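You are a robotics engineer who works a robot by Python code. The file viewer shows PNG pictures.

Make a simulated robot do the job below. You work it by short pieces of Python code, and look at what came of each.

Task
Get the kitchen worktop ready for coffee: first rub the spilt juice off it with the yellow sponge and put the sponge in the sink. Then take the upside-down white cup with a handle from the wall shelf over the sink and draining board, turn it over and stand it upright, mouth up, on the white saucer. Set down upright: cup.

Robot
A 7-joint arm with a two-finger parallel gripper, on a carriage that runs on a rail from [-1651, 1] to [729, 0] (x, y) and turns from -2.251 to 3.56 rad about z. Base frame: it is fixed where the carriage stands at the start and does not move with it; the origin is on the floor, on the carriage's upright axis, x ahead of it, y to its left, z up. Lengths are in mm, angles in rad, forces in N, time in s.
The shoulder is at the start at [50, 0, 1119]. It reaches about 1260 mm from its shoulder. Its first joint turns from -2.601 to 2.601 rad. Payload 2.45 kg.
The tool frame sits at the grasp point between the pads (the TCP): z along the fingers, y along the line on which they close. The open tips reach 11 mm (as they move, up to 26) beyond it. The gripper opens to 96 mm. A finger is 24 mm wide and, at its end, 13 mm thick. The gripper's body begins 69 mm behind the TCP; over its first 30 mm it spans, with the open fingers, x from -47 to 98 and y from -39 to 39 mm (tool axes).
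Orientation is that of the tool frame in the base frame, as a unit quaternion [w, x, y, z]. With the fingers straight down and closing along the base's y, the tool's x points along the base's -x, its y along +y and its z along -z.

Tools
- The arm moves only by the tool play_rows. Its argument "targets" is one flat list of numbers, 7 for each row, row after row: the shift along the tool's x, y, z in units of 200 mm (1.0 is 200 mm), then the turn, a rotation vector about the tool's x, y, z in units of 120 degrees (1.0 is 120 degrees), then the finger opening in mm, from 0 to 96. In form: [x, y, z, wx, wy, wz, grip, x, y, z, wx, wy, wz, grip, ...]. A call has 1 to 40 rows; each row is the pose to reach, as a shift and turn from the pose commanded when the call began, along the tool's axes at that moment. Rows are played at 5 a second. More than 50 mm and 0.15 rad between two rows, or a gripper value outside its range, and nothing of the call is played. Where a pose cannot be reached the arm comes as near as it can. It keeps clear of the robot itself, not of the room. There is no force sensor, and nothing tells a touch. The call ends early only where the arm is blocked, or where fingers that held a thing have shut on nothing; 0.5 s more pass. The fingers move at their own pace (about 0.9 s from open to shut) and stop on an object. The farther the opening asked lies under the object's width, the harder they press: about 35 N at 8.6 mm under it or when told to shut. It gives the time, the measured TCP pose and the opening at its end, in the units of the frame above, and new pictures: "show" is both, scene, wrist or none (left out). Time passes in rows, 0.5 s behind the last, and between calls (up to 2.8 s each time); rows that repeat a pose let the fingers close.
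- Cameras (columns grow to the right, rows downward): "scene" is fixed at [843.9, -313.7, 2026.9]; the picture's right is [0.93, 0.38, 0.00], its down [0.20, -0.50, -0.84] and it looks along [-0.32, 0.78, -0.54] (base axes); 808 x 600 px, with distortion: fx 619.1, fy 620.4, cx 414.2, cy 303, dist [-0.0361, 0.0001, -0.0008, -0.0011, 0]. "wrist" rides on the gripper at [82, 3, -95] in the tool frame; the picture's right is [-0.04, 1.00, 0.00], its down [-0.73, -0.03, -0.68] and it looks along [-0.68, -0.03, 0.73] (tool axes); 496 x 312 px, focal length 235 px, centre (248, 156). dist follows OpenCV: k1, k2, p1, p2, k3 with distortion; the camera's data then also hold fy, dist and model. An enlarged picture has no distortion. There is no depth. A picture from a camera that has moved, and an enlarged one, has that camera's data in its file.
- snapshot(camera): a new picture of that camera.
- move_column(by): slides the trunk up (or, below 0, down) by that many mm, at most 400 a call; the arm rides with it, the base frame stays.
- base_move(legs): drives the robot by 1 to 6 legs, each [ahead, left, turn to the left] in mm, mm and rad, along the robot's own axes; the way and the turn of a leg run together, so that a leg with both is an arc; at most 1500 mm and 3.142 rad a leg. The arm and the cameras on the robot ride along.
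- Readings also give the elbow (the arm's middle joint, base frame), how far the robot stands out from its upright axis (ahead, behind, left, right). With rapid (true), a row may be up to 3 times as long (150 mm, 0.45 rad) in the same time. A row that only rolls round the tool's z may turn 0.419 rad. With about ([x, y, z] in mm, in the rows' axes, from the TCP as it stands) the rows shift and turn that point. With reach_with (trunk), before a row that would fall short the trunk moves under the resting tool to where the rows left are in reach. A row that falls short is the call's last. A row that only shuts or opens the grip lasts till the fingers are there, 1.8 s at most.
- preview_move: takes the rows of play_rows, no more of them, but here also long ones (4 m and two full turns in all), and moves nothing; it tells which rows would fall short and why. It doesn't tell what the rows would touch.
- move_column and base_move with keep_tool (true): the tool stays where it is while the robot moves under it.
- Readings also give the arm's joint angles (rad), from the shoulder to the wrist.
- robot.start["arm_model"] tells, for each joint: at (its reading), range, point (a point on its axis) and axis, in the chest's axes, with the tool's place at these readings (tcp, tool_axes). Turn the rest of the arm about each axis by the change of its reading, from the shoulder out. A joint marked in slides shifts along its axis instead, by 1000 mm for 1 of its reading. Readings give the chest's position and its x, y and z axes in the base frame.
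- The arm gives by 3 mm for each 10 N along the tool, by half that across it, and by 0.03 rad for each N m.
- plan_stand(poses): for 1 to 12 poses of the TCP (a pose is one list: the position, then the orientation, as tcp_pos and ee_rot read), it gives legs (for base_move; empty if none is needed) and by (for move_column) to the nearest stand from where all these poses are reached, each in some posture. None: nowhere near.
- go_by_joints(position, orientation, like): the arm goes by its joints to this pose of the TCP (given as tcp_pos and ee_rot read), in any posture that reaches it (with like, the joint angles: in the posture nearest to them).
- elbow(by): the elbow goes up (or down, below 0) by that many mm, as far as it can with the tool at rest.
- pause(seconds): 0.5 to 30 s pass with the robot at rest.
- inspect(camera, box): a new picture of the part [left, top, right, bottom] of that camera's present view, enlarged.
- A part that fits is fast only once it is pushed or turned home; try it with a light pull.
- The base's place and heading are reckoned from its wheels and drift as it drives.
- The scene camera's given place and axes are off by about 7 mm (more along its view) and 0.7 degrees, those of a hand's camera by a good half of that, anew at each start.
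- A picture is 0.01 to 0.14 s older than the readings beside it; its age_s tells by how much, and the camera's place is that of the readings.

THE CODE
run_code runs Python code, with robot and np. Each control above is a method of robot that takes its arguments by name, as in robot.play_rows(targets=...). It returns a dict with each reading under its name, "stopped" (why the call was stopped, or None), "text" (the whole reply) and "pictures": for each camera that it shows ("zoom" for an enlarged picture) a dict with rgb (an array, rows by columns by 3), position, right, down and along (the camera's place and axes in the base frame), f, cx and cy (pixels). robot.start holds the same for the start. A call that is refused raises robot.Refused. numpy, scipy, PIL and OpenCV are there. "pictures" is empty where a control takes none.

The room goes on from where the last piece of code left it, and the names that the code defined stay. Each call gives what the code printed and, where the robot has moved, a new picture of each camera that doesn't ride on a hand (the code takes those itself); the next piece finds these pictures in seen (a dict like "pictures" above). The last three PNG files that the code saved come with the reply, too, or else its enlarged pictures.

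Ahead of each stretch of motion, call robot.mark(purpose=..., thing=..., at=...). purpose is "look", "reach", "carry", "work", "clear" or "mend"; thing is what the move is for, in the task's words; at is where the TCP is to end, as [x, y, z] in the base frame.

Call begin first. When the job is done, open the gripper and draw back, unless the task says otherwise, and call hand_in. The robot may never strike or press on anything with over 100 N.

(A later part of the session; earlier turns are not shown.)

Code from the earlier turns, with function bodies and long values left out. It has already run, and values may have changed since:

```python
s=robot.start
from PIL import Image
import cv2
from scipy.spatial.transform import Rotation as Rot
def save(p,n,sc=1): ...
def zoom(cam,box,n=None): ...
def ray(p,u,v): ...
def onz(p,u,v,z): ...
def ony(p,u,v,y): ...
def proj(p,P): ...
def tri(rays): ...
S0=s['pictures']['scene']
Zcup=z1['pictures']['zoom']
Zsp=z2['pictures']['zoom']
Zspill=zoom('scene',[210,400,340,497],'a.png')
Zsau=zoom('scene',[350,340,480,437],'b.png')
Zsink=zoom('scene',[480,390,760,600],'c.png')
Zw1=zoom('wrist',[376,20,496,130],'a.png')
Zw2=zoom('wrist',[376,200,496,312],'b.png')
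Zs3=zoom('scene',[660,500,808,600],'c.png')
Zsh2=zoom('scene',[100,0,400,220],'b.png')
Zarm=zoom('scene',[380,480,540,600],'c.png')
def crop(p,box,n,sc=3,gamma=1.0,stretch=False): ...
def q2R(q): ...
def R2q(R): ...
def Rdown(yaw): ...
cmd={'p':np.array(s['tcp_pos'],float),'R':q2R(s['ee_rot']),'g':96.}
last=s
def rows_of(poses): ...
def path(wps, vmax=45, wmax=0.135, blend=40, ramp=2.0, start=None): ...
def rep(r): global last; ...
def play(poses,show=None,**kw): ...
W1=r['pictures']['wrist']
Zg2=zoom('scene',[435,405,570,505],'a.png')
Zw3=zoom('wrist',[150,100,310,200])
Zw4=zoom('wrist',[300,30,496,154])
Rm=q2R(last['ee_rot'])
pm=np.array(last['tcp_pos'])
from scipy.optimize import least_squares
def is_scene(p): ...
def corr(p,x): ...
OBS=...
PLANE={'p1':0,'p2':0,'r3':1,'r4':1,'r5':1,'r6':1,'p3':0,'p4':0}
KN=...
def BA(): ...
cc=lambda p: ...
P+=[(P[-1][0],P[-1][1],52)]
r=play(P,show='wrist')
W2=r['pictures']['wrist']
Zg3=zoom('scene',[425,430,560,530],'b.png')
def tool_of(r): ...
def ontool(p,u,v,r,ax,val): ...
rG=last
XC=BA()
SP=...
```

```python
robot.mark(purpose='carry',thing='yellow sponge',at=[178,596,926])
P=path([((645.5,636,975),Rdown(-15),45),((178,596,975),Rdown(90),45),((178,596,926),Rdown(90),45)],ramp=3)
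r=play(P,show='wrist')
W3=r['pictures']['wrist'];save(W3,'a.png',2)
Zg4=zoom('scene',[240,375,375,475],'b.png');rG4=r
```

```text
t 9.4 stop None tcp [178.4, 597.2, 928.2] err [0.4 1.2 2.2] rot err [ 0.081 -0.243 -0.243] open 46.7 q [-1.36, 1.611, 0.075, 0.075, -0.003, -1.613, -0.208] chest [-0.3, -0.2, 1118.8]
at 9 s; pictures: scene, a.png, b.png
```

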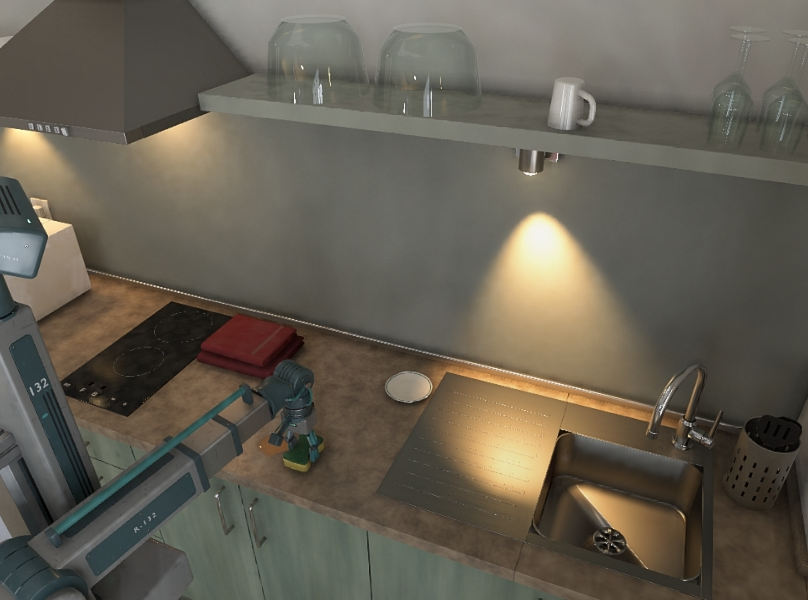

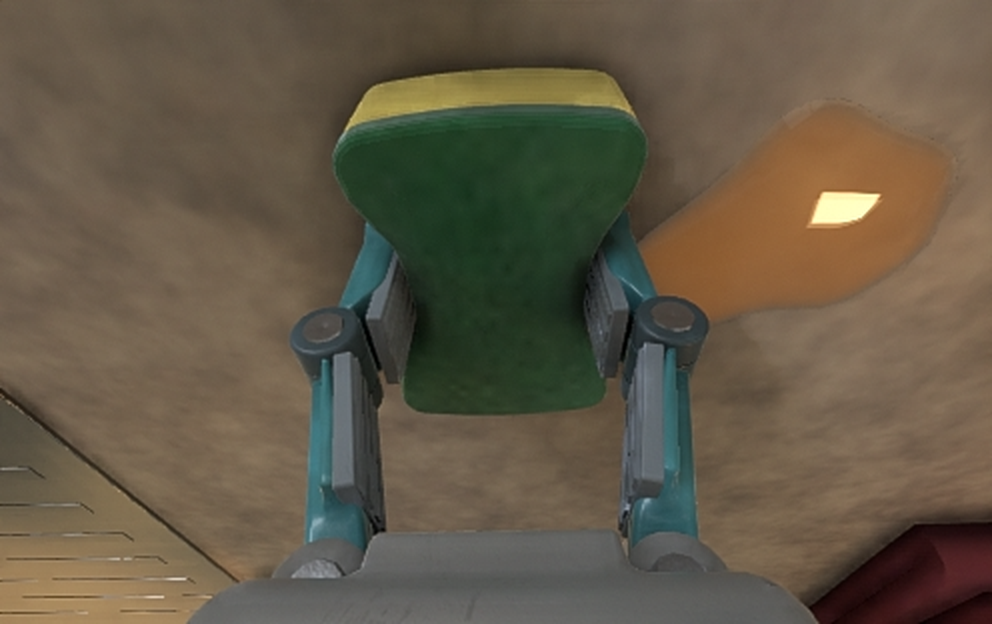

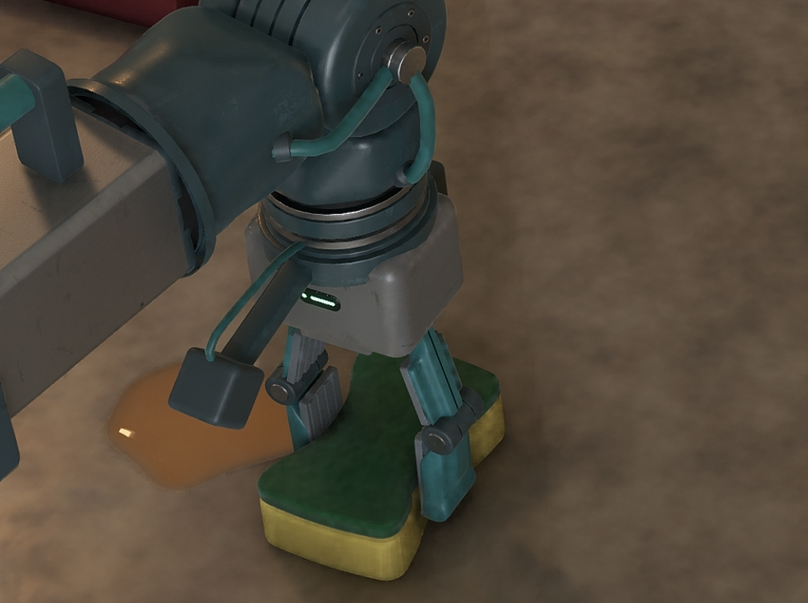

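```python
print([onz(cc(W3),u/2,v/2,897) for u,v in[(825,100),(957,160),(830,305),(715,322),(640,242)]])
robot.mark(purpose='work',thing='spilt juice',at=[5,596,925])
P=[];st=None
for x,y in[(20,594),(168,598),(5,594)]:
    P+=path([((x,y,925),Rdown(90),45)],vmax=26,ramp=1.5,start=st);st=P[-1]
r=play(P,show='wrist')
W4=r['pictures']['wrist'];save(W4,'a.png',2)
Zg5=zoom('scene',[210,400,340,497],'b.png');rG5=r
```

```text
[array([ 95.041, 560.787, 897.   ]), array([ 52.092, 578.735, 897.   ]), array([ 63.766, 631.773, 897.   ]), array([101.982, 638.29 , 897.   ]), array([134.818, 601.778, 897.   ])]
t 14.8 stop None tcp [8.3, 592.7, 927.2] err [ 3.3 -1.3  2.2] rot err [ 0.081 -0.405 -0.162] open 46.7 q [-1.644, 1.611, 0.068, 0.068, -0.007, -1.613, 0.077] chest [-0.0, -0.1, 1118.8]
at 15 s; pictures: scene, a.png, b.png
```

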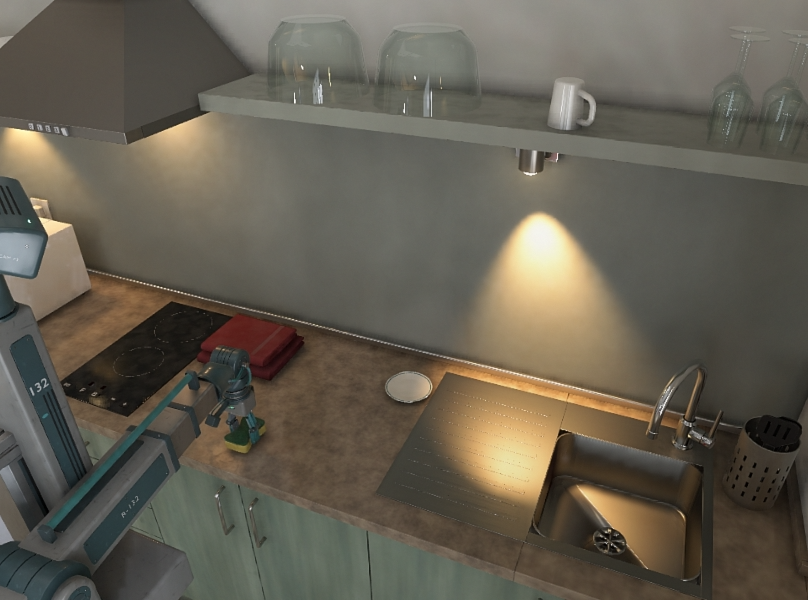

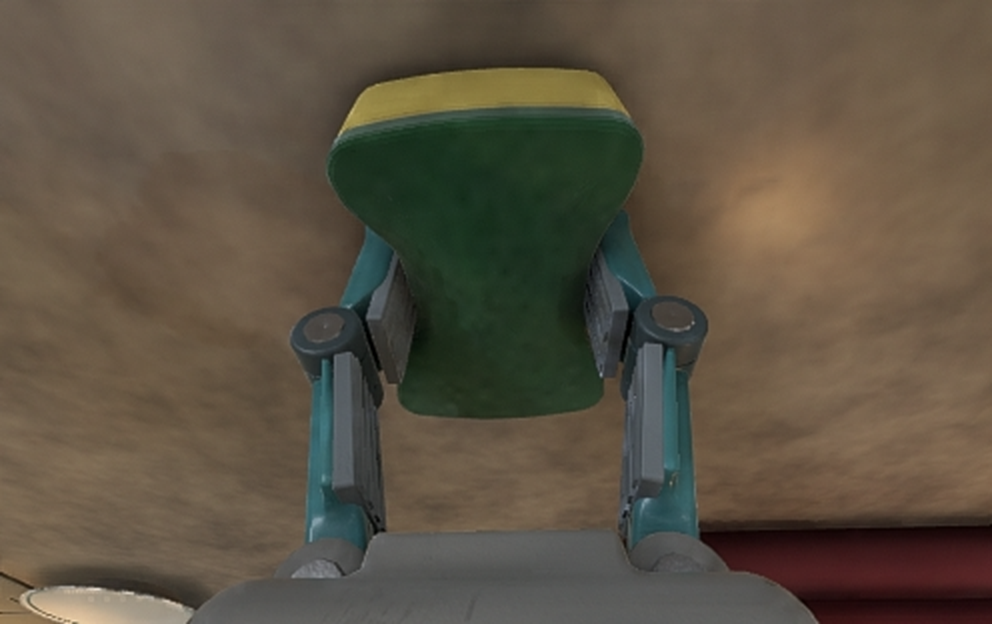

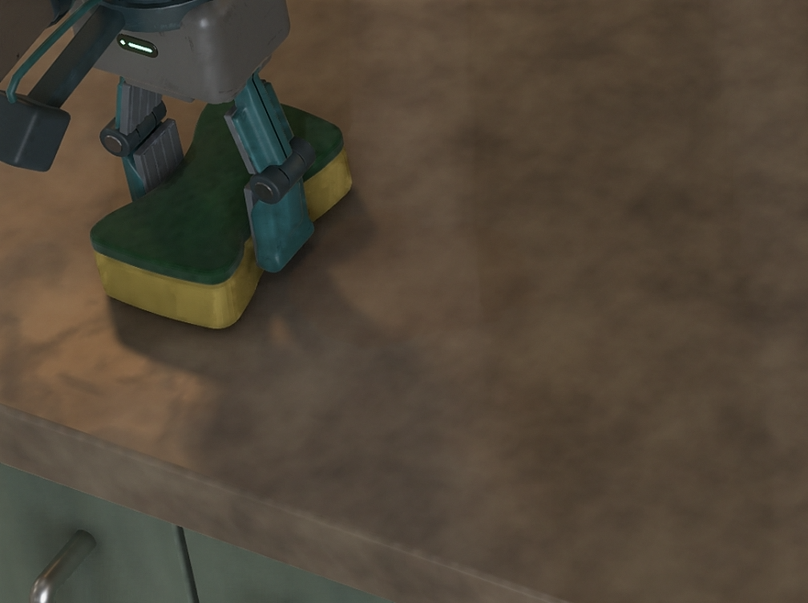

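```python
A=np.mean([zoom('scene',[210,400,340,497])['rgb'].astype(float) for _ in range(4)],0)
def chroma(a):
    a=cv2.GaussianBlur(a.astype(np.float32),(0,0),2);return (a[...,0]-a[...,2])/(a.sum(2)+1)
im=np.hstack([chroma(Zspill['rgb'])[120:450,200:700],chroma(A)[120:450,200:700]])
im1=(np.clip((im-0.05)/0.25,0,1)*255).astype(np.uint8)
im2=np.clip((np.hstack([Zspill['rgb'][120:450,200:700],A[120:450,200:700]]).astype(float)-40)*3,0,255).astype(np.uint8)
Image.fromarray(np.vstack([np.dstack([im1]*3),im2])).save('a.png')
Zw5=zoom('wrist',[0,40,200,200]);crop(Zw5,[0,0,496,312],'b.png',2,stretch=True)
Zw6=zoom('wrist',[0,250,110,312]);save(Zw6,'c.png',2)
print('sink',[onz(cc(Zsink),u,v,898.7) for u,v in[(229,109),(637,217),(633,558),(141,399)]])
for y in (740,757,780,800): print('drain',ony(cc(Zsink),371,427,y))
print('back floor edge',ony(cc(Zsink),400,290,915))
print('spout',[ony(cc(Zsink),487,135,y) for y in (760,800,840)],'tap base',onz(cc(Zsink),573,150,899))
print('wall strip foot',onz(cc(Zsau),100,20,897),onz(cc(Zsau),808,195,897))
```

```text
sink [array([745.834, 929.625, 898.7  ]), array([1097.755,  932.933,  898.7  ]), array([1098.485,  588.063,  898.7  ]), array([745.38 , 584.946, 898.7  ])]
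drain [921.371 740.    763.391]
drain [922.652 757.    742.949]
drain [924.385 780.    715.292]
drain [925.892 800.    691.242]
back floor edge [927.737 915.    749.4  ]
spout [array([ 947.708,  760.   , 1095.779]), array([ 951.651,  800.   , 1061.011]), array([ 955.593,  840.   , 1026.242])] tap base [1043.358  996.524  899.   ]
wall strip foot [ 111.071 1077.227  897.   ] [ 480.045 1079.789  897.   ]
at 15 s; pictures: a.png, b.png, c.png
```

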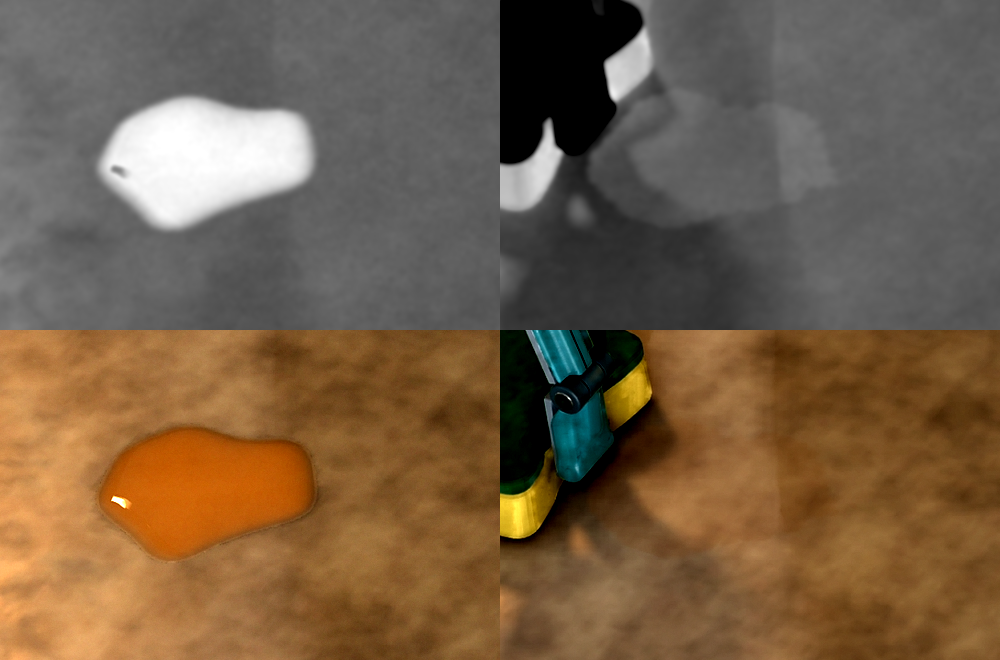

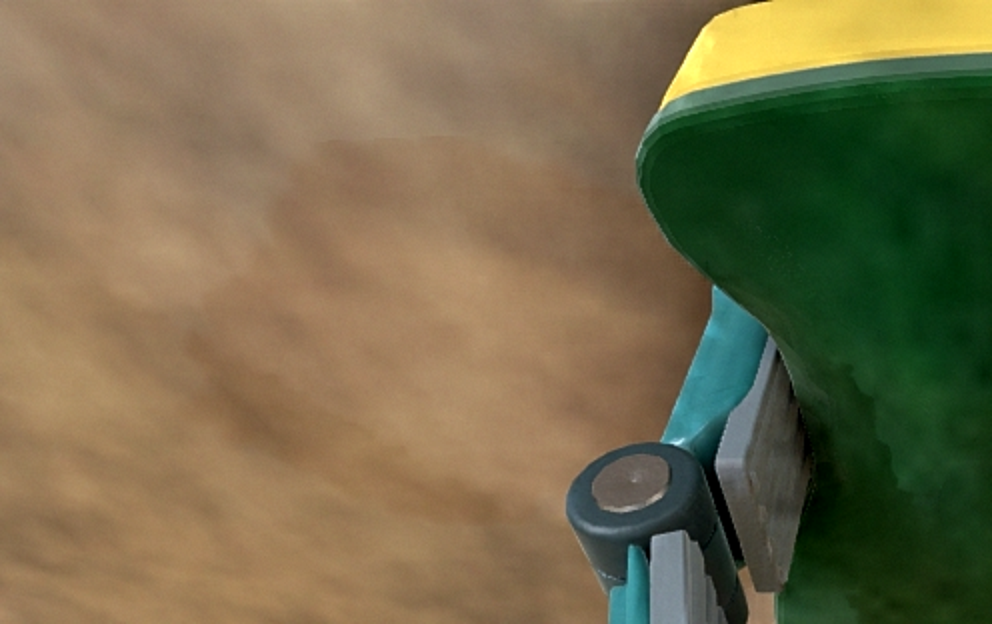

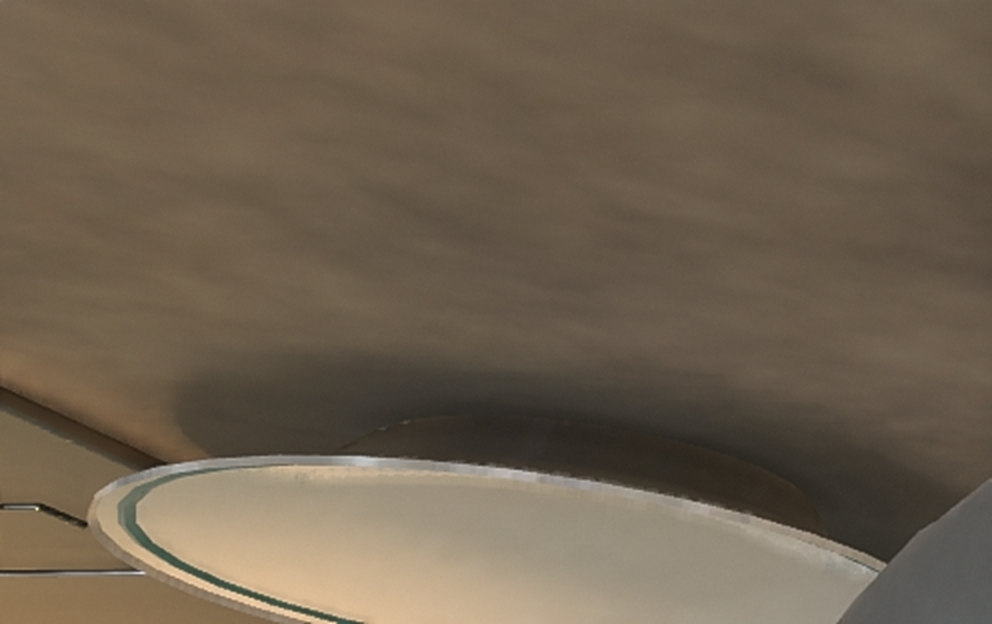

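```python
robot.mark(purpose='work',thing='spilt juice',at=[195,597,924])
P=[];st=None
for x,y in[(178,598),(12,595),(195,597)]:
    P+=path([((x,y,924),Rdown(90),45)],vmax=26,ramp=1.5,start=st);st=P[-1]
r=play(P,show='wrist')
W5=r['pictures']['wrist'];save(W5,'a.png',2)
A2=np.mean([zoom('scene',[210,400,340,497])['rgb'].astype(float) for _ in range(4)],0)
B2=np.mean([zoom('wrist',[296,30,496,190])['rgb'].astype(float) for _ in range(4)],0)
def showc(a,lo,hi): return np.dstack([(np.clip((chroma(a)-lo)/(hi-lo),0,1)*255).astype(np.uint8)]*3)
Image.fromarray(np.hstack([showc(A2,.08,.22)[100:500,150:750],A2[100:500,150:750].astype(np.uint8)])).save('b.png')
Image.fromarray(np.hstack([showc(B2,.06,.22),B2.astype(np.uint8)])).save('c.png')
```

```text
t 20.5 stop None tcp [192.1, 598.1, 926.5] err [-2.9  1.1  2.5] rot err [0.    0.486 0.   ] open 46.7 q [-1.333, 1.607, 0.079, 0.079, 0.009, -1.611, -0.237] chest [-0.7, -0.2, 1118.7]
at 21 s; pictures: scene, a.png, b.png, c.png
```

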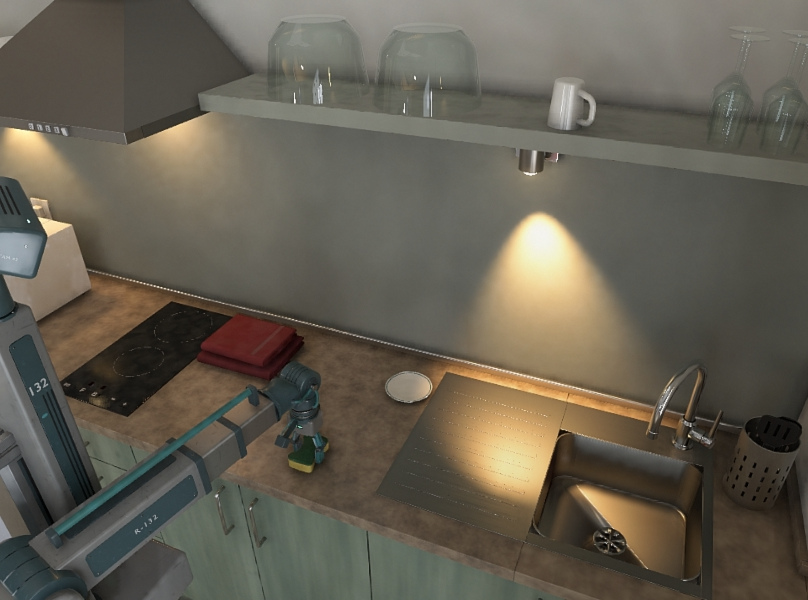

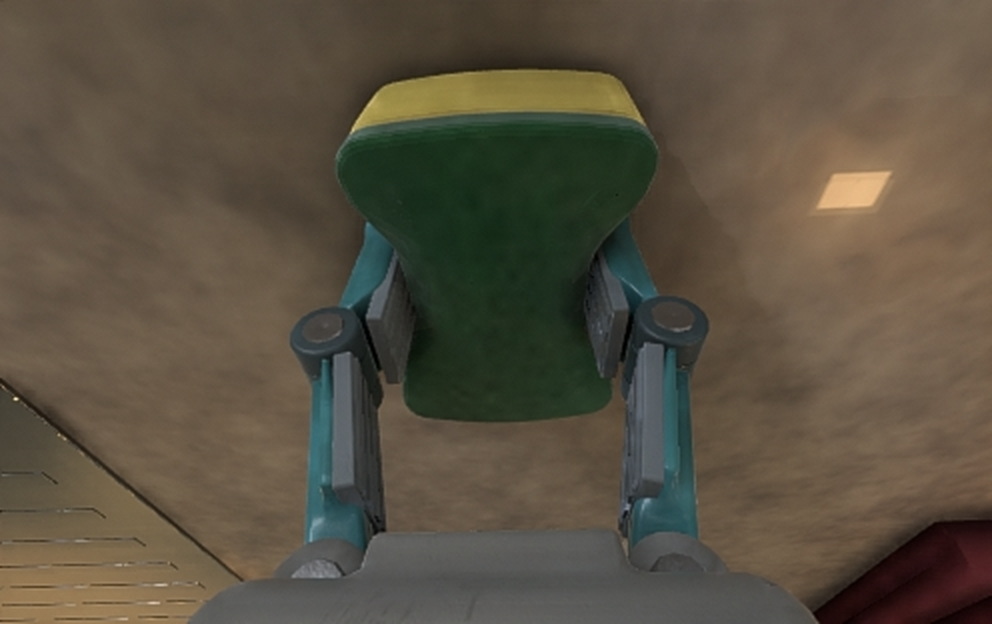

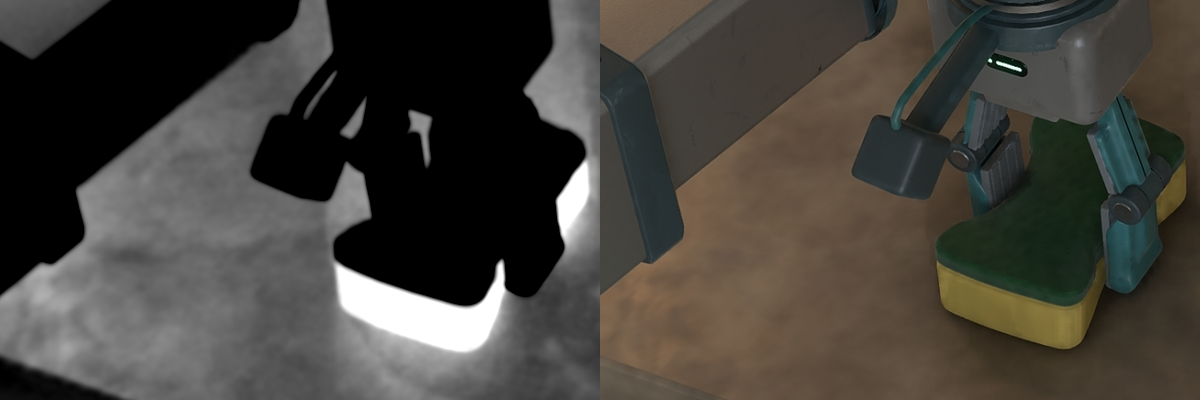

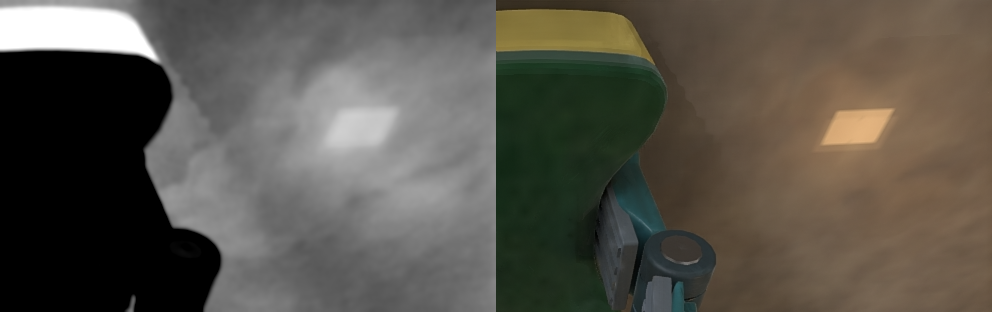

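```python
rG6=last
Zg6=zoom('scene',[245,385,365,475],'a.png')
Zc=cc(Zcup)
c3=lambda L:[(210+(u+.5)/3-.5,150+(v+.5)/3-.5) for u,v in L]
rimpts=c3([(72,905),(120,942),(200,970),(300,988),(420,995),(540,988),(630,971),(690,945)])
sideL=c3([(212,150),(182,300),(147,480),(105,700),(72,870)]);sideR=c3([(748,170),(743,280),(730,480),(722,650),(716,780)])
toppts=c3([(260,73),(330,54),(440,45),(560,51),(660,71),(715,94)])
att=c3([(668,311),(630,833)])
def conedist(o,d,cx,cy,z0,r0,k):
    c=np.array([cx,cy]);t=np.dot(c-o[:2],d[:2])/np.dot(d[:2],d[:2]);X=o+t*d
    return np.linalg.norm(X[:2]-c)-(r0-k*(X[2]-z0))
def conehit(o,d,cx,cy,z0,r0,k):
    t=np.arange(50,1600,0.05);X=o+t[:,None]*d;f=np.hypot(X[:,0]-cx,X[:,1]-cy)-(r0-k*(X[:,2]-z0));return X[np.argmax(f<0)]
for yw in (1094,):
    a=ony(Zc,0,278,yw);b=ony(Zc,808,350,yw);z0=(a[2]+b[2])/2
    f1,f2=onz(Zc,0,470,z0),onz(Zc,808,556,z0);print(a,b,f1,f2,'left end',onz(cc(Zsh2),269,261,z0),onz(cc(Zsh2),428,204,z0))
    print('under edge',ony(Zc,20,589,f1[1]))
    def f(x):
        cx,cy,r0,k,H=x
        res=[np.linalg.norm(onz(Zc,u,v,z0+1)[:2]-[cx,cy])-r0 for u,v in rimpts]
        res+=[conedist(*ray(Zc,u,v),cx,cy,z0,r0,k)*3 for u,v in sideL+sideR]
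        res+=[(np.linalg.norm(onz(Zc,u,v,z0+H)[:2]-[cx,cy])-(r0-k*H-3))*.3 for u,v in toppts]
        return res
    so=least_squares(f,[657,915,34,.06,92]);print(so.x,so.cost);cx,cy,r0,k,H=so.x
    az=[]
    for u,v in att:
        X=conehit(*ray(Zc,u,v),cx,cy,z0,r0,k)-[cx,cy,z0];az.append(np.degrees(np.arctan2(X[1],X[0])));print(X,az[-1])
    for u,v in c3([(626,320),(590,840),(680,263),(640,778)]):
        X=conehit(*ray(Zc,u,v),cx,cy,z0,r0,k)-[cx,cy,z0];print('edge',X,np.degrees(np.arctan2(X[1],X[0])))
    for A_ in (-34,-38,-42):
        n=np.array([-np.sin(np.radians(A_)),np.cos(np.radians(A_)),0]);out=[]
        for u,v in c3([(668,311),(830,400),(897,570),(872,780),(770,876),(630,833)]):
            o,d=ray(Zc,u,v);X=o+d*np.dot([cx,cy,z0]-o,n)/np.dot(d,n)-[cx,cy,z0];out.append((round(np.hypot(*X[:2]),1),round(X[2],1)))
        print(A_,np.array(out).tolist())
pm,Rm=tool_of(rG6)
print('cam centre in Zg6',proj(cc(Zg6),pm+Rm.apply((82,3,-95))))
```

```text
[ 492.414 1094.    1680.941] [ 786.732 1094.    1684.064] [ 559.793  844.399 1682.503] [ 807.834  853.592 1682.503] left end [-158.436  829.201 1682.503] [-165.367 1072.045 1682.503]
under edge [ 569.758  844.399 1644.747]
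[656.247 904.908  33.897   0.081  92.404] 30.74006373328157
[ 23.444 -15.803  69.165] -33.982286931212855
[ 27.445 -17.511  16.232] -32.540054871476855
edge [ 19.926 -20.132  68.869] -45.293560015741704
edge [ 24.024 -21.984  16.274] -42.46049743620206
edge [ 23.802 -14.611  73.761] -31.543238046958678
edge [ 27.532 -16.572  21.786] -31.04449433928534
-34 [[28.3, 69.2], [51.4, 64.9], [63.5, 50.4], [64.5, 29.3], [53.0, 16.7], [33.3, 16.5]]
-38 [[30.2, 69.8], [54.9, 66.1], [67.7, 51.9], [68.7, 31.0], [56.5, 18.1], [35.6, 17.4]]
-42 [[32.7, 70.5], [59.1, 67.4], [72.8, 53.7], [74.0, 32.9], [60.9, 19.8], [38.4, 18.5]]
cam centre in Zg6 [[272.257 374.415]]
at 21 s; pictures: a.png
```

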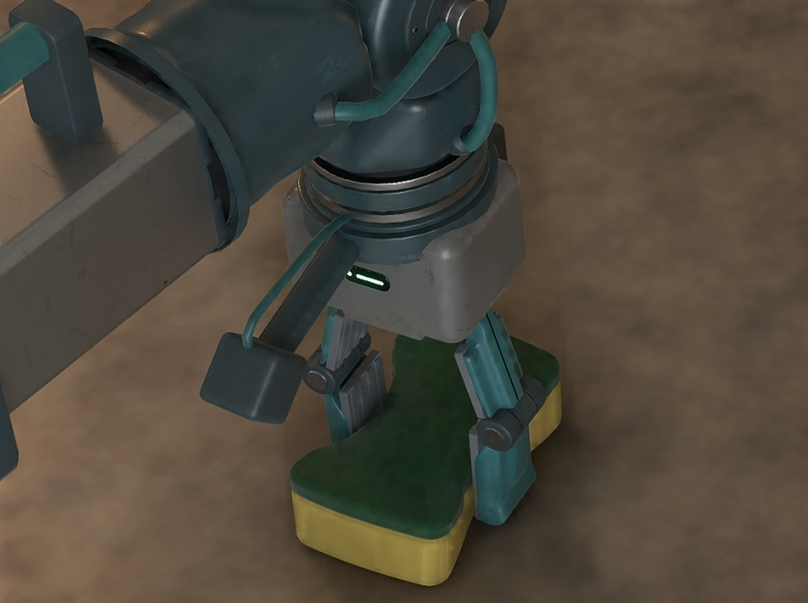

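```python
crop(Zg6,[180,190,420,440],'a.png',4,0.6,True)
for nm,u,v,y in [('cam back top R',272,350,-11),('cam front top R',307,358,-11),('cam front bot R',283,424,-11),('cam back bot R',248,415,-11),('back top L',222,333,15),('back bot L',199,396,15),
  ('stalk under R',358,262,-4),('stalk under R',298,352,-4),('stalk top L',325,235,8),('stalk top L',258,338,8),('body',455,342,-36),('body top',440,250,-36)]:
    print(nm,ontool(Zg6,u,v,rG6,1,y))
AM=s['arm_model']
def fk(q,chest):
    p=np.array(AM['tcp'],float);R=np.array(AM['tool_axes'],float).T
    for i in range(6,-1,-1):
        a=np.array(AM['axis'][i]);a=a/np.linalg.norm(a);dq=q[i]-AM['at'][i]
        if AM['slides'][i]: p=p+a*1000*dq
        else:
            M=Rot.from_rotvec(a*dq).as_matrix();c=np.array(AM['point'][i]);p=c+M@(p-c);R=M@R
    return p+chest,Rot.from_matrix(R)
def ik(p,R,chest,q0):
    ex=lambda x:np.r_[x[:3],x[2],x[3:]]
    x0=np.r_[q0[:3],q0[4:]]
    def f(x):
        a,b=fk(ex(x),chest);return np.r_[a-p,300*(b*R.inv()).as_rotvec(),0.01*(x-x0)]
    return ex(least_squares(f,x0).x)
def Rside(az,el,roll):
    # fingers point to azimuth az, elevation el; roll 0: camera below
    return Rot.from_euler('z',az,degrees=True)*Rot.from_euler('y',90-el,degrees=True)*Rot.from_euler('z',roll,degrees=True)
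def track(P,chest,q0,every=1):
    Q=[];q=np.array(q0,float)
    for p,R,g in P: q=ik(p,R,chest,q);Q.append(q)
    return np.array(Q)
print(fk(last['joint angles'],np.array(last['chest position']))[0],last['tcp_pos'])
print((Rside(90,-90,0)*Rdown(90).inv()).magnitude())
for D in (300,450,600):
    ch=np.array([D,0,1118.7])
    q=ik(np.array([845,725,782]),Rdown(90),ch,last['joint angles']);print(D,'sink',q)
    P=path([((845,725,1000),Rdown(90),96),((760,700,1700),Rside(125,6,0),96),((663,895,1728),Rside(125,6,0),96)],start=(np.array([845,725,782.]),Rdown(90),96))
    Q=track(P,ch,q);print(' cup',Q[-1],np.abs(np.diff(Q,axis=0)).max(0))
    for az in (60,125):
      for sg in (1,-1):
        P2=path([((700,700,1740),Rside(125,6,0),96),((520,720,1400),Rside((125+az)/2,0,90*sg),96),((320,900,1050),Rside(az,-6,180*sg),96),((320,900,950),Rside(az,-6,180*sg),96)],start=P[-1])
        Q2=track(P2,ch,Q[-1]);print('  saucer',az,sg,Q2[-1],np.abs(Q2).max(0)[4:],np.abs(Q2[:,5]).min())
```

```text
cam back top R [  98.431  -11.    -126.795]
cam front top R [  80.575  -11.    -106.917]
cam front bot R [ 98.027 -11.    -92.487]
cam back bot R [ 115.424  -11.    -112.925]
back top L [  90.047   15.    -116.936]
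back bot L [ 106.532   15.    -103.042]
stalk under R [  36.394   -4.    -109.407]
stalk under R [  75.805   -4.    -102.641]
stalk top L [  36.819    8.    -117.865]
stalk top L [  80.546    8.    -108.771]
body [ 30.283 -36.    -78.48 ]
body top [  33.391  -36.    -124.214]
[192.69  599.616 924.519] [192.1, 598.1, 926.5]
1.2246467991473532e-16
300 sink [-0.972  1.435  0.213  0.213 -0.    -1.435 -0.599]
 cup [-1.025  2.18   0.283  0.283  1.415 -1.172 -0.952] [0.052 0.051 0.01  0.01  0.101 0.05  0.038]
  saucer 60 1 [-1.762  1.372  0.141  0.141 -1.641 -0.712  4.895] [1.641 1.309 4.895] 0.18038438750538835
  saucer 60 -1 [-1.762  1.372  0.141  0.141 -1.641 -0.712 -1.388] [1.641 1.324 2.218] 0.4398244594464733
  saucer 125 1 [-1.442  1.373  0.142  0.142  1.633 -0.736  1.392] [1.633 1.321 1.567] 0.7343935895416233
  saucer 125 -1 [-1.442  1.373  0.142  0.142  1.633 -0.736 -4.891] [1.633 1.328 4.891] 0.7343935895416233
450 sink [-1.127  1.422  0.176  0.176 -0.    -1.422 -0.444]
 cup [-1.191  2.22   0.255  0.255  1.283 -1.05  -0.876] [0.054 0.056 0.012 0.012 0.094 0.055 0.05 ]
  saucer 60 1 [-1.954  1.383  0.162  0.162 -1.586 -0.9    4.869] [1.586 1.185 4.869] 0.31668461194821285
  saucer 60 -1 [-1.954  1.383  0.162  0.162 -1.586 -0.9   -1.414] [1.586 1.2   1.749] 0.5048892499419819
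  saucer 125 1 [-1.649  1.372  0.14   0.14   1.702 -0.535  1.357] [1.702 1.195 1.589] 0.5299674832821731
  saucer 125 -1 [-1.649  1.372  0.14   0.14   1.702 -0.535 -4.926] [1.702 1.201 4.926] 0.5299674832821729
600 sink [-1.308  1.412  0.15   0.15  -0.    -1.412 -0.263]
 cup [-1.383  2.247  0.239  0.239  1.111 -0.919 -0.78 ] [0.051 0.06  0.014 0.014 0.088 0.062 0.063]
  saucer 60 1 [-2.121  1.398  0.195  0.195 -1.546 -1.064  4.852] [1.565 1.069 4.852] 0.4741908214448591
  saucer 60 -1 [-2.121  1.398  0.195  0.195 -1.546 -1.064 -1.431] [1.546 1.069 1.545] 0.5446499459535826
  saucer 125 1 [-1.849  1.379  0.153  0.153  1.802 -0.34   1.29 ] [1.802 1.055 1.647] 0.33175258126988855
  saucer 125 -1 [-1.849  1.379  0.153  0.153  1.802 -0.34  -4.993] [1.802 1.06  4.993] 0.33175258126988844
at 21 s; pictures: a.png
```

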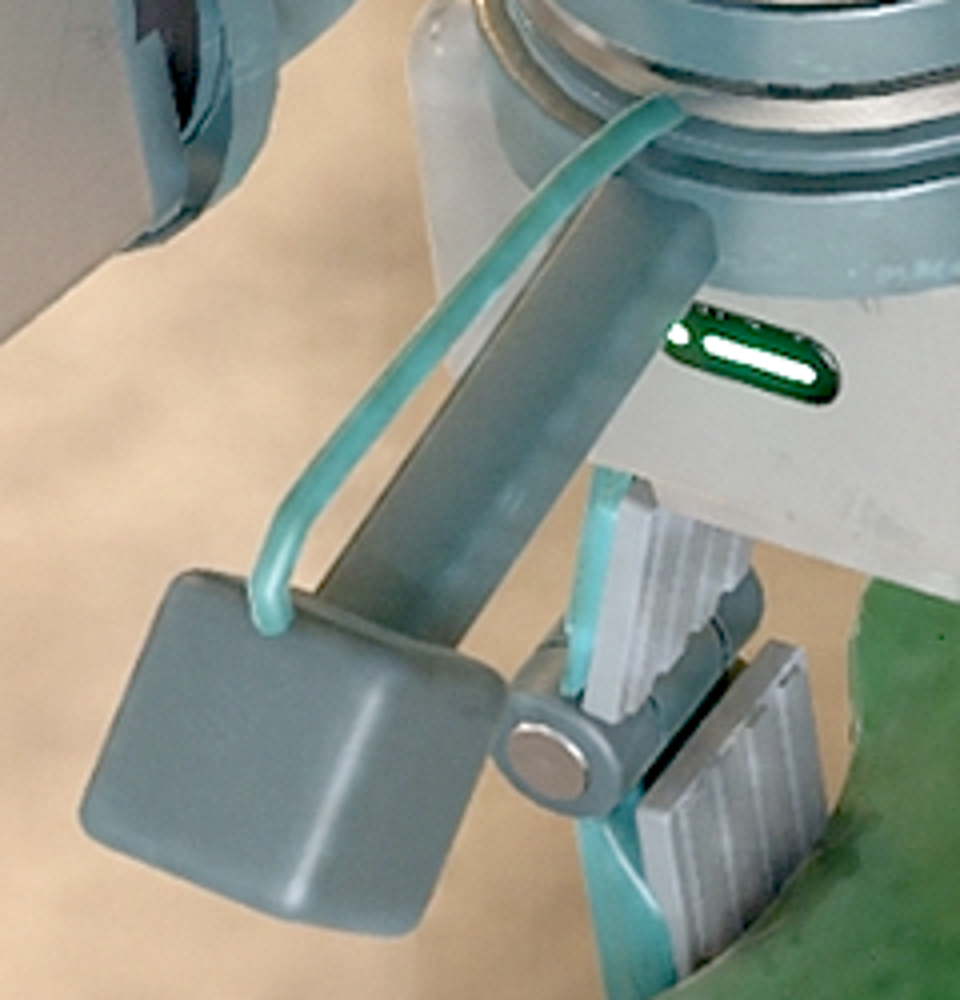

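```python
robot.mark(purpose='carry',thing='yellow sponge',at=[845,725,782])
P=path([((200,600,975),Rdown(90),45),((395,725,990),Rdown(90),45)],ramp=2)
r=play(P,show='wrist');rG7=r
W6=r['pictures']['wrist'];save(W6,'a.png',2)
A3=np.mean([zoom('scene',[210,400,340,497])['rgb'].astype(float) for _ in range(4)],0)
Image.fromarray(np.hstack([showc(A3,.08,.22),A3.astype(np.uint8)])).save('b.png')
```

```text
t 22.8 stop None tcp [397.9, 725.0, 990.0] err [2.9 0.  0. ] rot err [ 0.     0.162 -0.162] open 46.4 q [-1.124, 1.679, 0.175, 0.175, 0.0, -1.681, -0.445] chest [-0.2, 0.3, 1118.7]
at 23 s; pictures: scene, a.png, b.png
```

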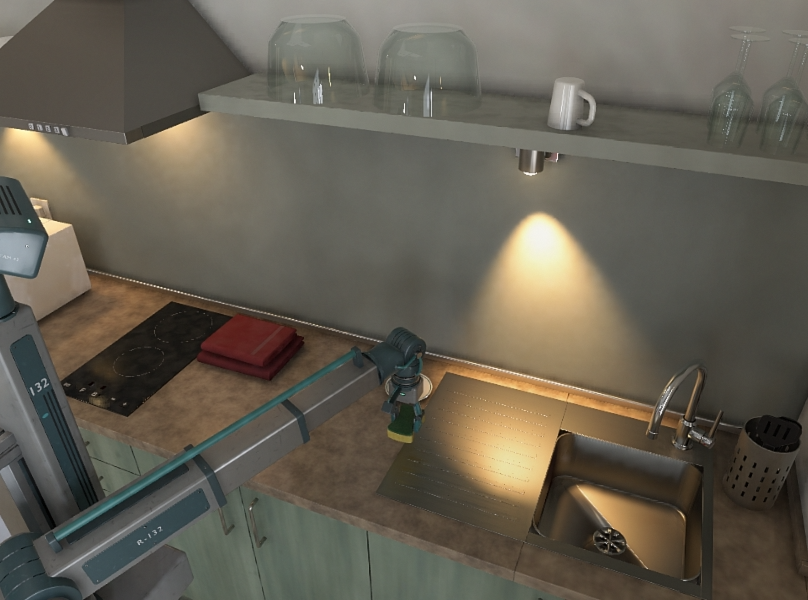

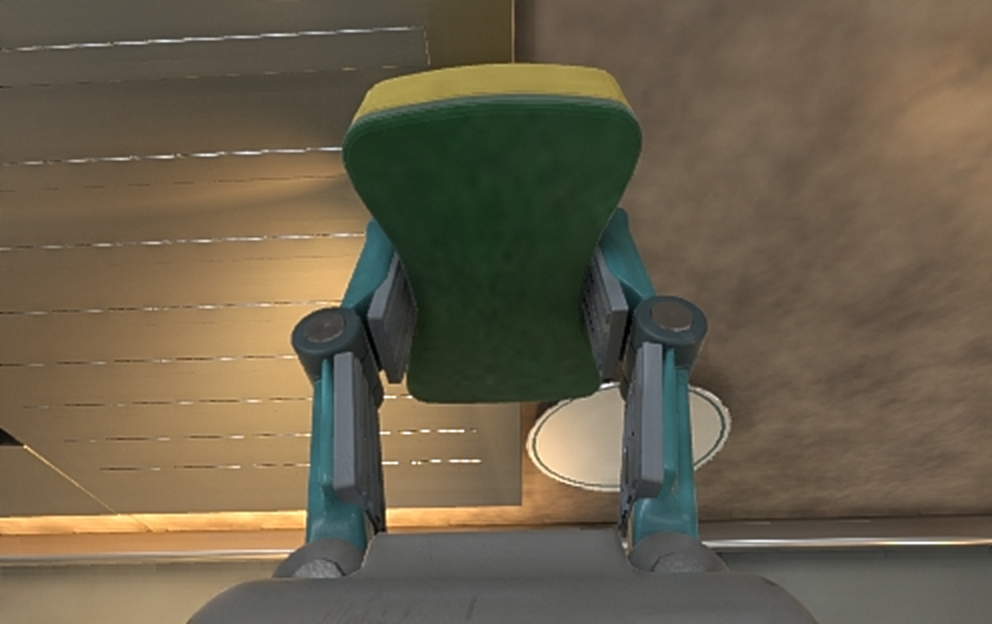

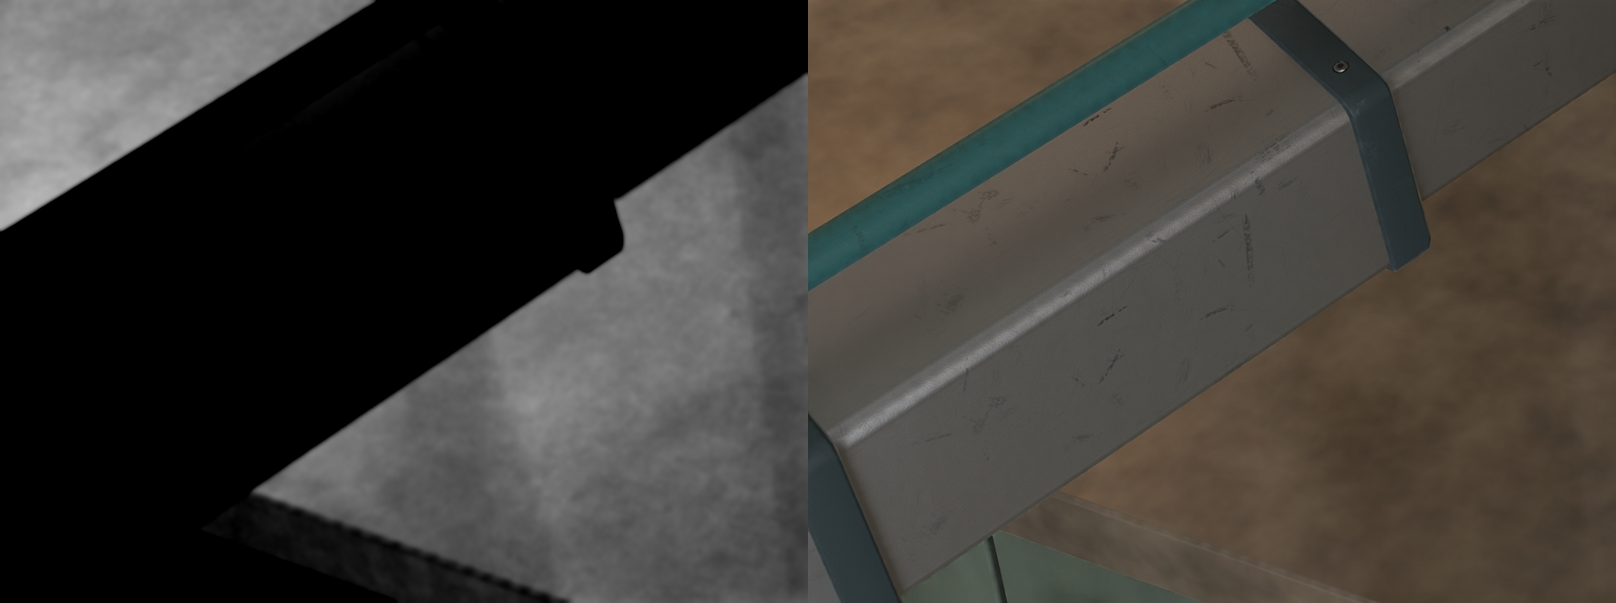

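```python
Zw7=zoom('wrist',[240,180,384,271]);save(Zw7,'a.png',2)
Zw8=zoom('wrist',[0,200,144,291])
r=robot.base_move(legs=[[450,-2,0]]);print(r['text'])
cmd.update(p=np.array(r['tcp_pos']),R=q2R(r['ee_rot']));rep(r);rB=r
A3=np.mean([zoom('scene',[210,400,340,497])['rgb'].astype(float) for _ in range(4)],0)
Image.fromarray(np.hstack([showc(A3,.08,.22),A3.astype(np.uint8)])).save('b.png')
W7=robot.snapshot(camera='wrist')['pictures']['wrist'];save(W7,'c.png',2)
```

```text
time_s: 25.8
tcp_pos: [831.1, 733.2, 990.5]
ee_rot: [0.001, 0.714, -0.701, 0.001]
opening: 46.4
joint angles: [-1.124, 1.679, 0.175, 0.175, 0.0, -1.679, -0.445]
elbow: [789.4, 643.6, 1196.8]
trunk travel left (down, up): [-624.0, 86.0]
robot x, y, heading: [446.2, 3.5, 0.021]
stands out: [494.0, 2311.0, 775.0, 219.0]
chest position: [447.8, 0.9, 1117.9]
chest axes: [[0.9998, 0.0193, -0.0001], [-0.0193, 0.9998, -0.0002], [0.0001, 0.0002, 1.0]]
t 25.8 stop None tcp [831.1, 733.2, 990.5] err [0. 0. 0.] rot err [0. 0. 0.] open 46.4 q [-1.124, 1.679, 0.175, 0.175, 0.0, -1.679, -0.445] chest [447.8, 0.9, 1117.9]
at 26 s; pictures: scene, a.png, b.png, c.png
```

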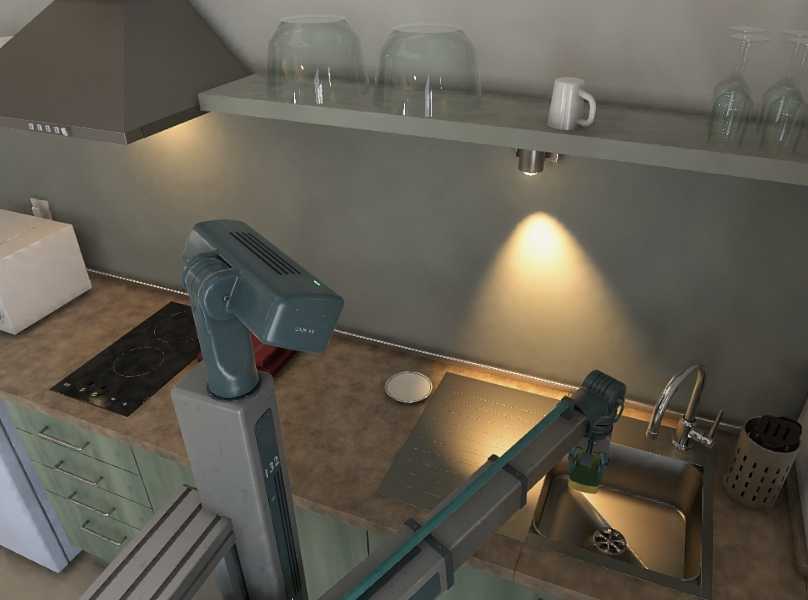

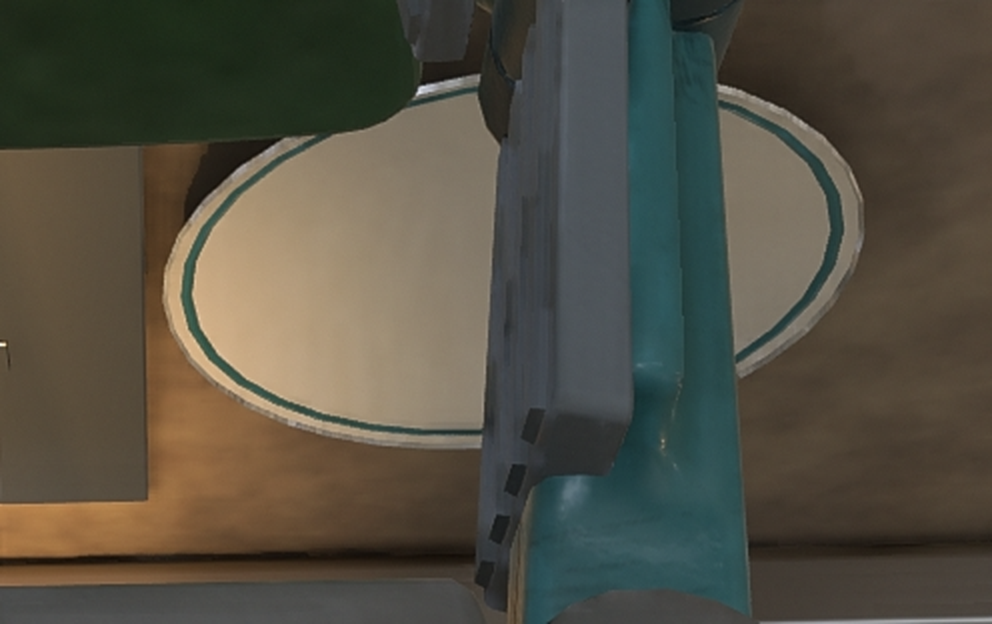

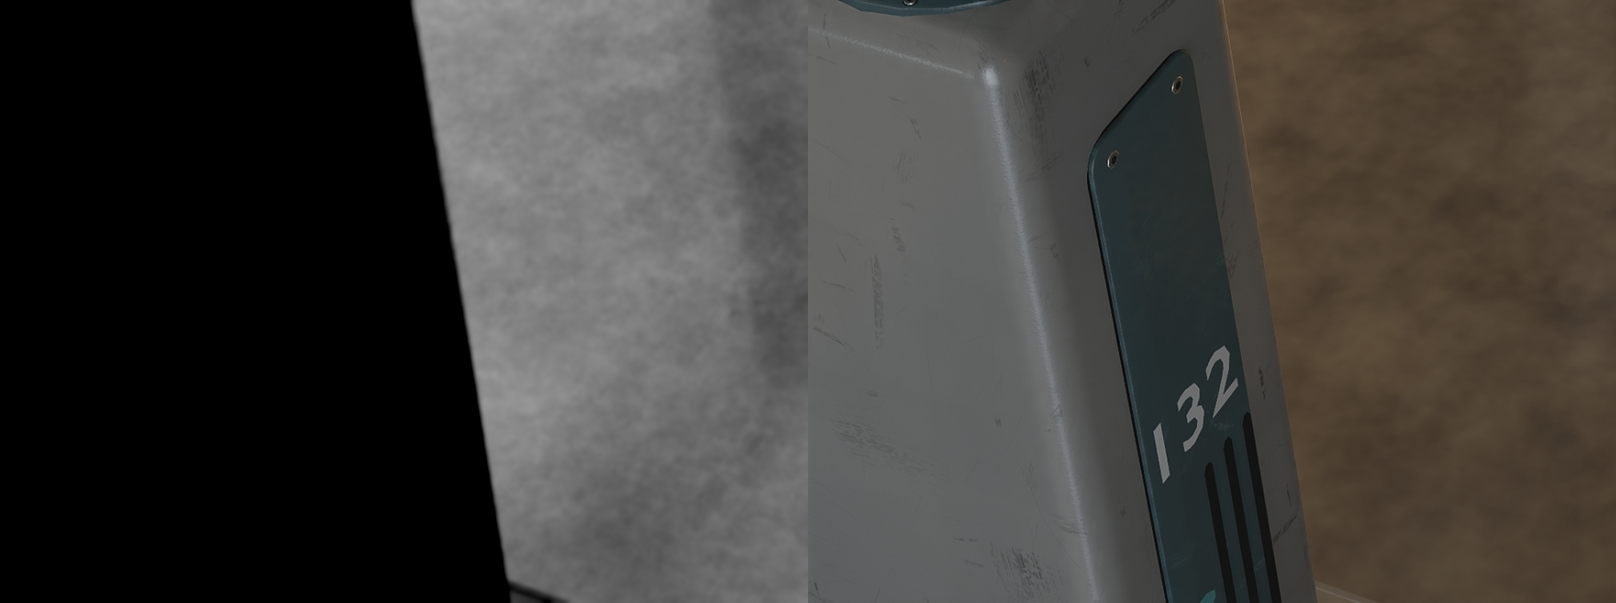

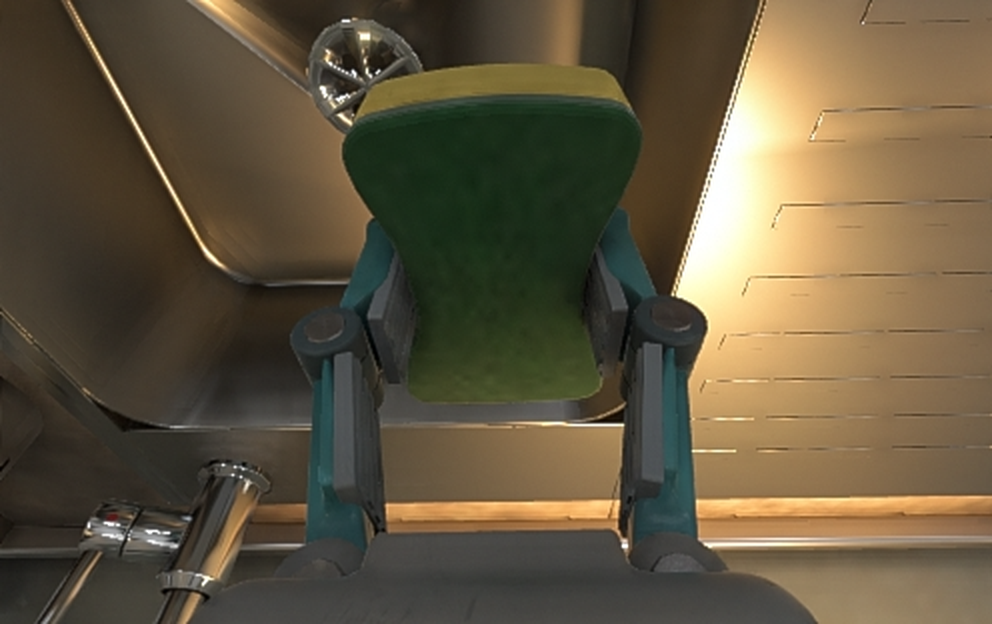

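```python
def hp(a):
    c=chroma(a);return np.dstack([(np.clip((c-np.median(c[230:330,470:560] if a is not A2 else c[230:380,300:420]))/0.07+.5,0,1)*255).astype(np.uint8)]*3)[150:420,250:620]
Image.fromarray(np.hstack([hp(A),hp(A2),hp(A3)])).resize((1554,378)).save('a.png')
for n,u,v in [('r3?',822,113),('r4?',782,206),('r5?',749,278),('r6?',725,335)]: print(n,onz(cc(W7),u/2,v/2,899.7))
print('sink BR',onz(cc(W7),122/2,432/2,898.7))
print('drain',tri([ray(cc(Zsink),370,424),ray(cc(W7),361/2,84/2)]))
print('floor corner',tri([ray(cc(Zsink),575,358),ray(cc(W7),212/2,259/2)]))
Zw9=zoom('wrist',[120,0,264,91]);save(Zw9,'b.png',2)
Zw10=zoom('wrist',[320,40,496,180]);save(Zw10,'c.png',2)
print('board corner',onz(cc(Zw7),147/2,500/2,898.7),onz(cc(Zsau),599,197,898.7))
```

```text
r3? [706.697 721.338 899.7  ]
r4? [706.57  761.391 899.7  ]
r5? [707.455 801.834 899.7  ]
r6? [707.158 842.432 899.7  ]
sink BR [1098.052  927.469  898.7  ]
drain (array([920.204, 748.171, 756.514]), [0.46016321171858304, 0.46016321171875796])
floor corner (array([1079.586,  885.637,  757.494]), [2.0477766683159744, 2.047776668315818])
board corner [ 390.177 1039.152  898.7  ] [ 390.563 1038.409  898.7  ]
at 26 s; pictures: a.png, b.png, c.png
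```

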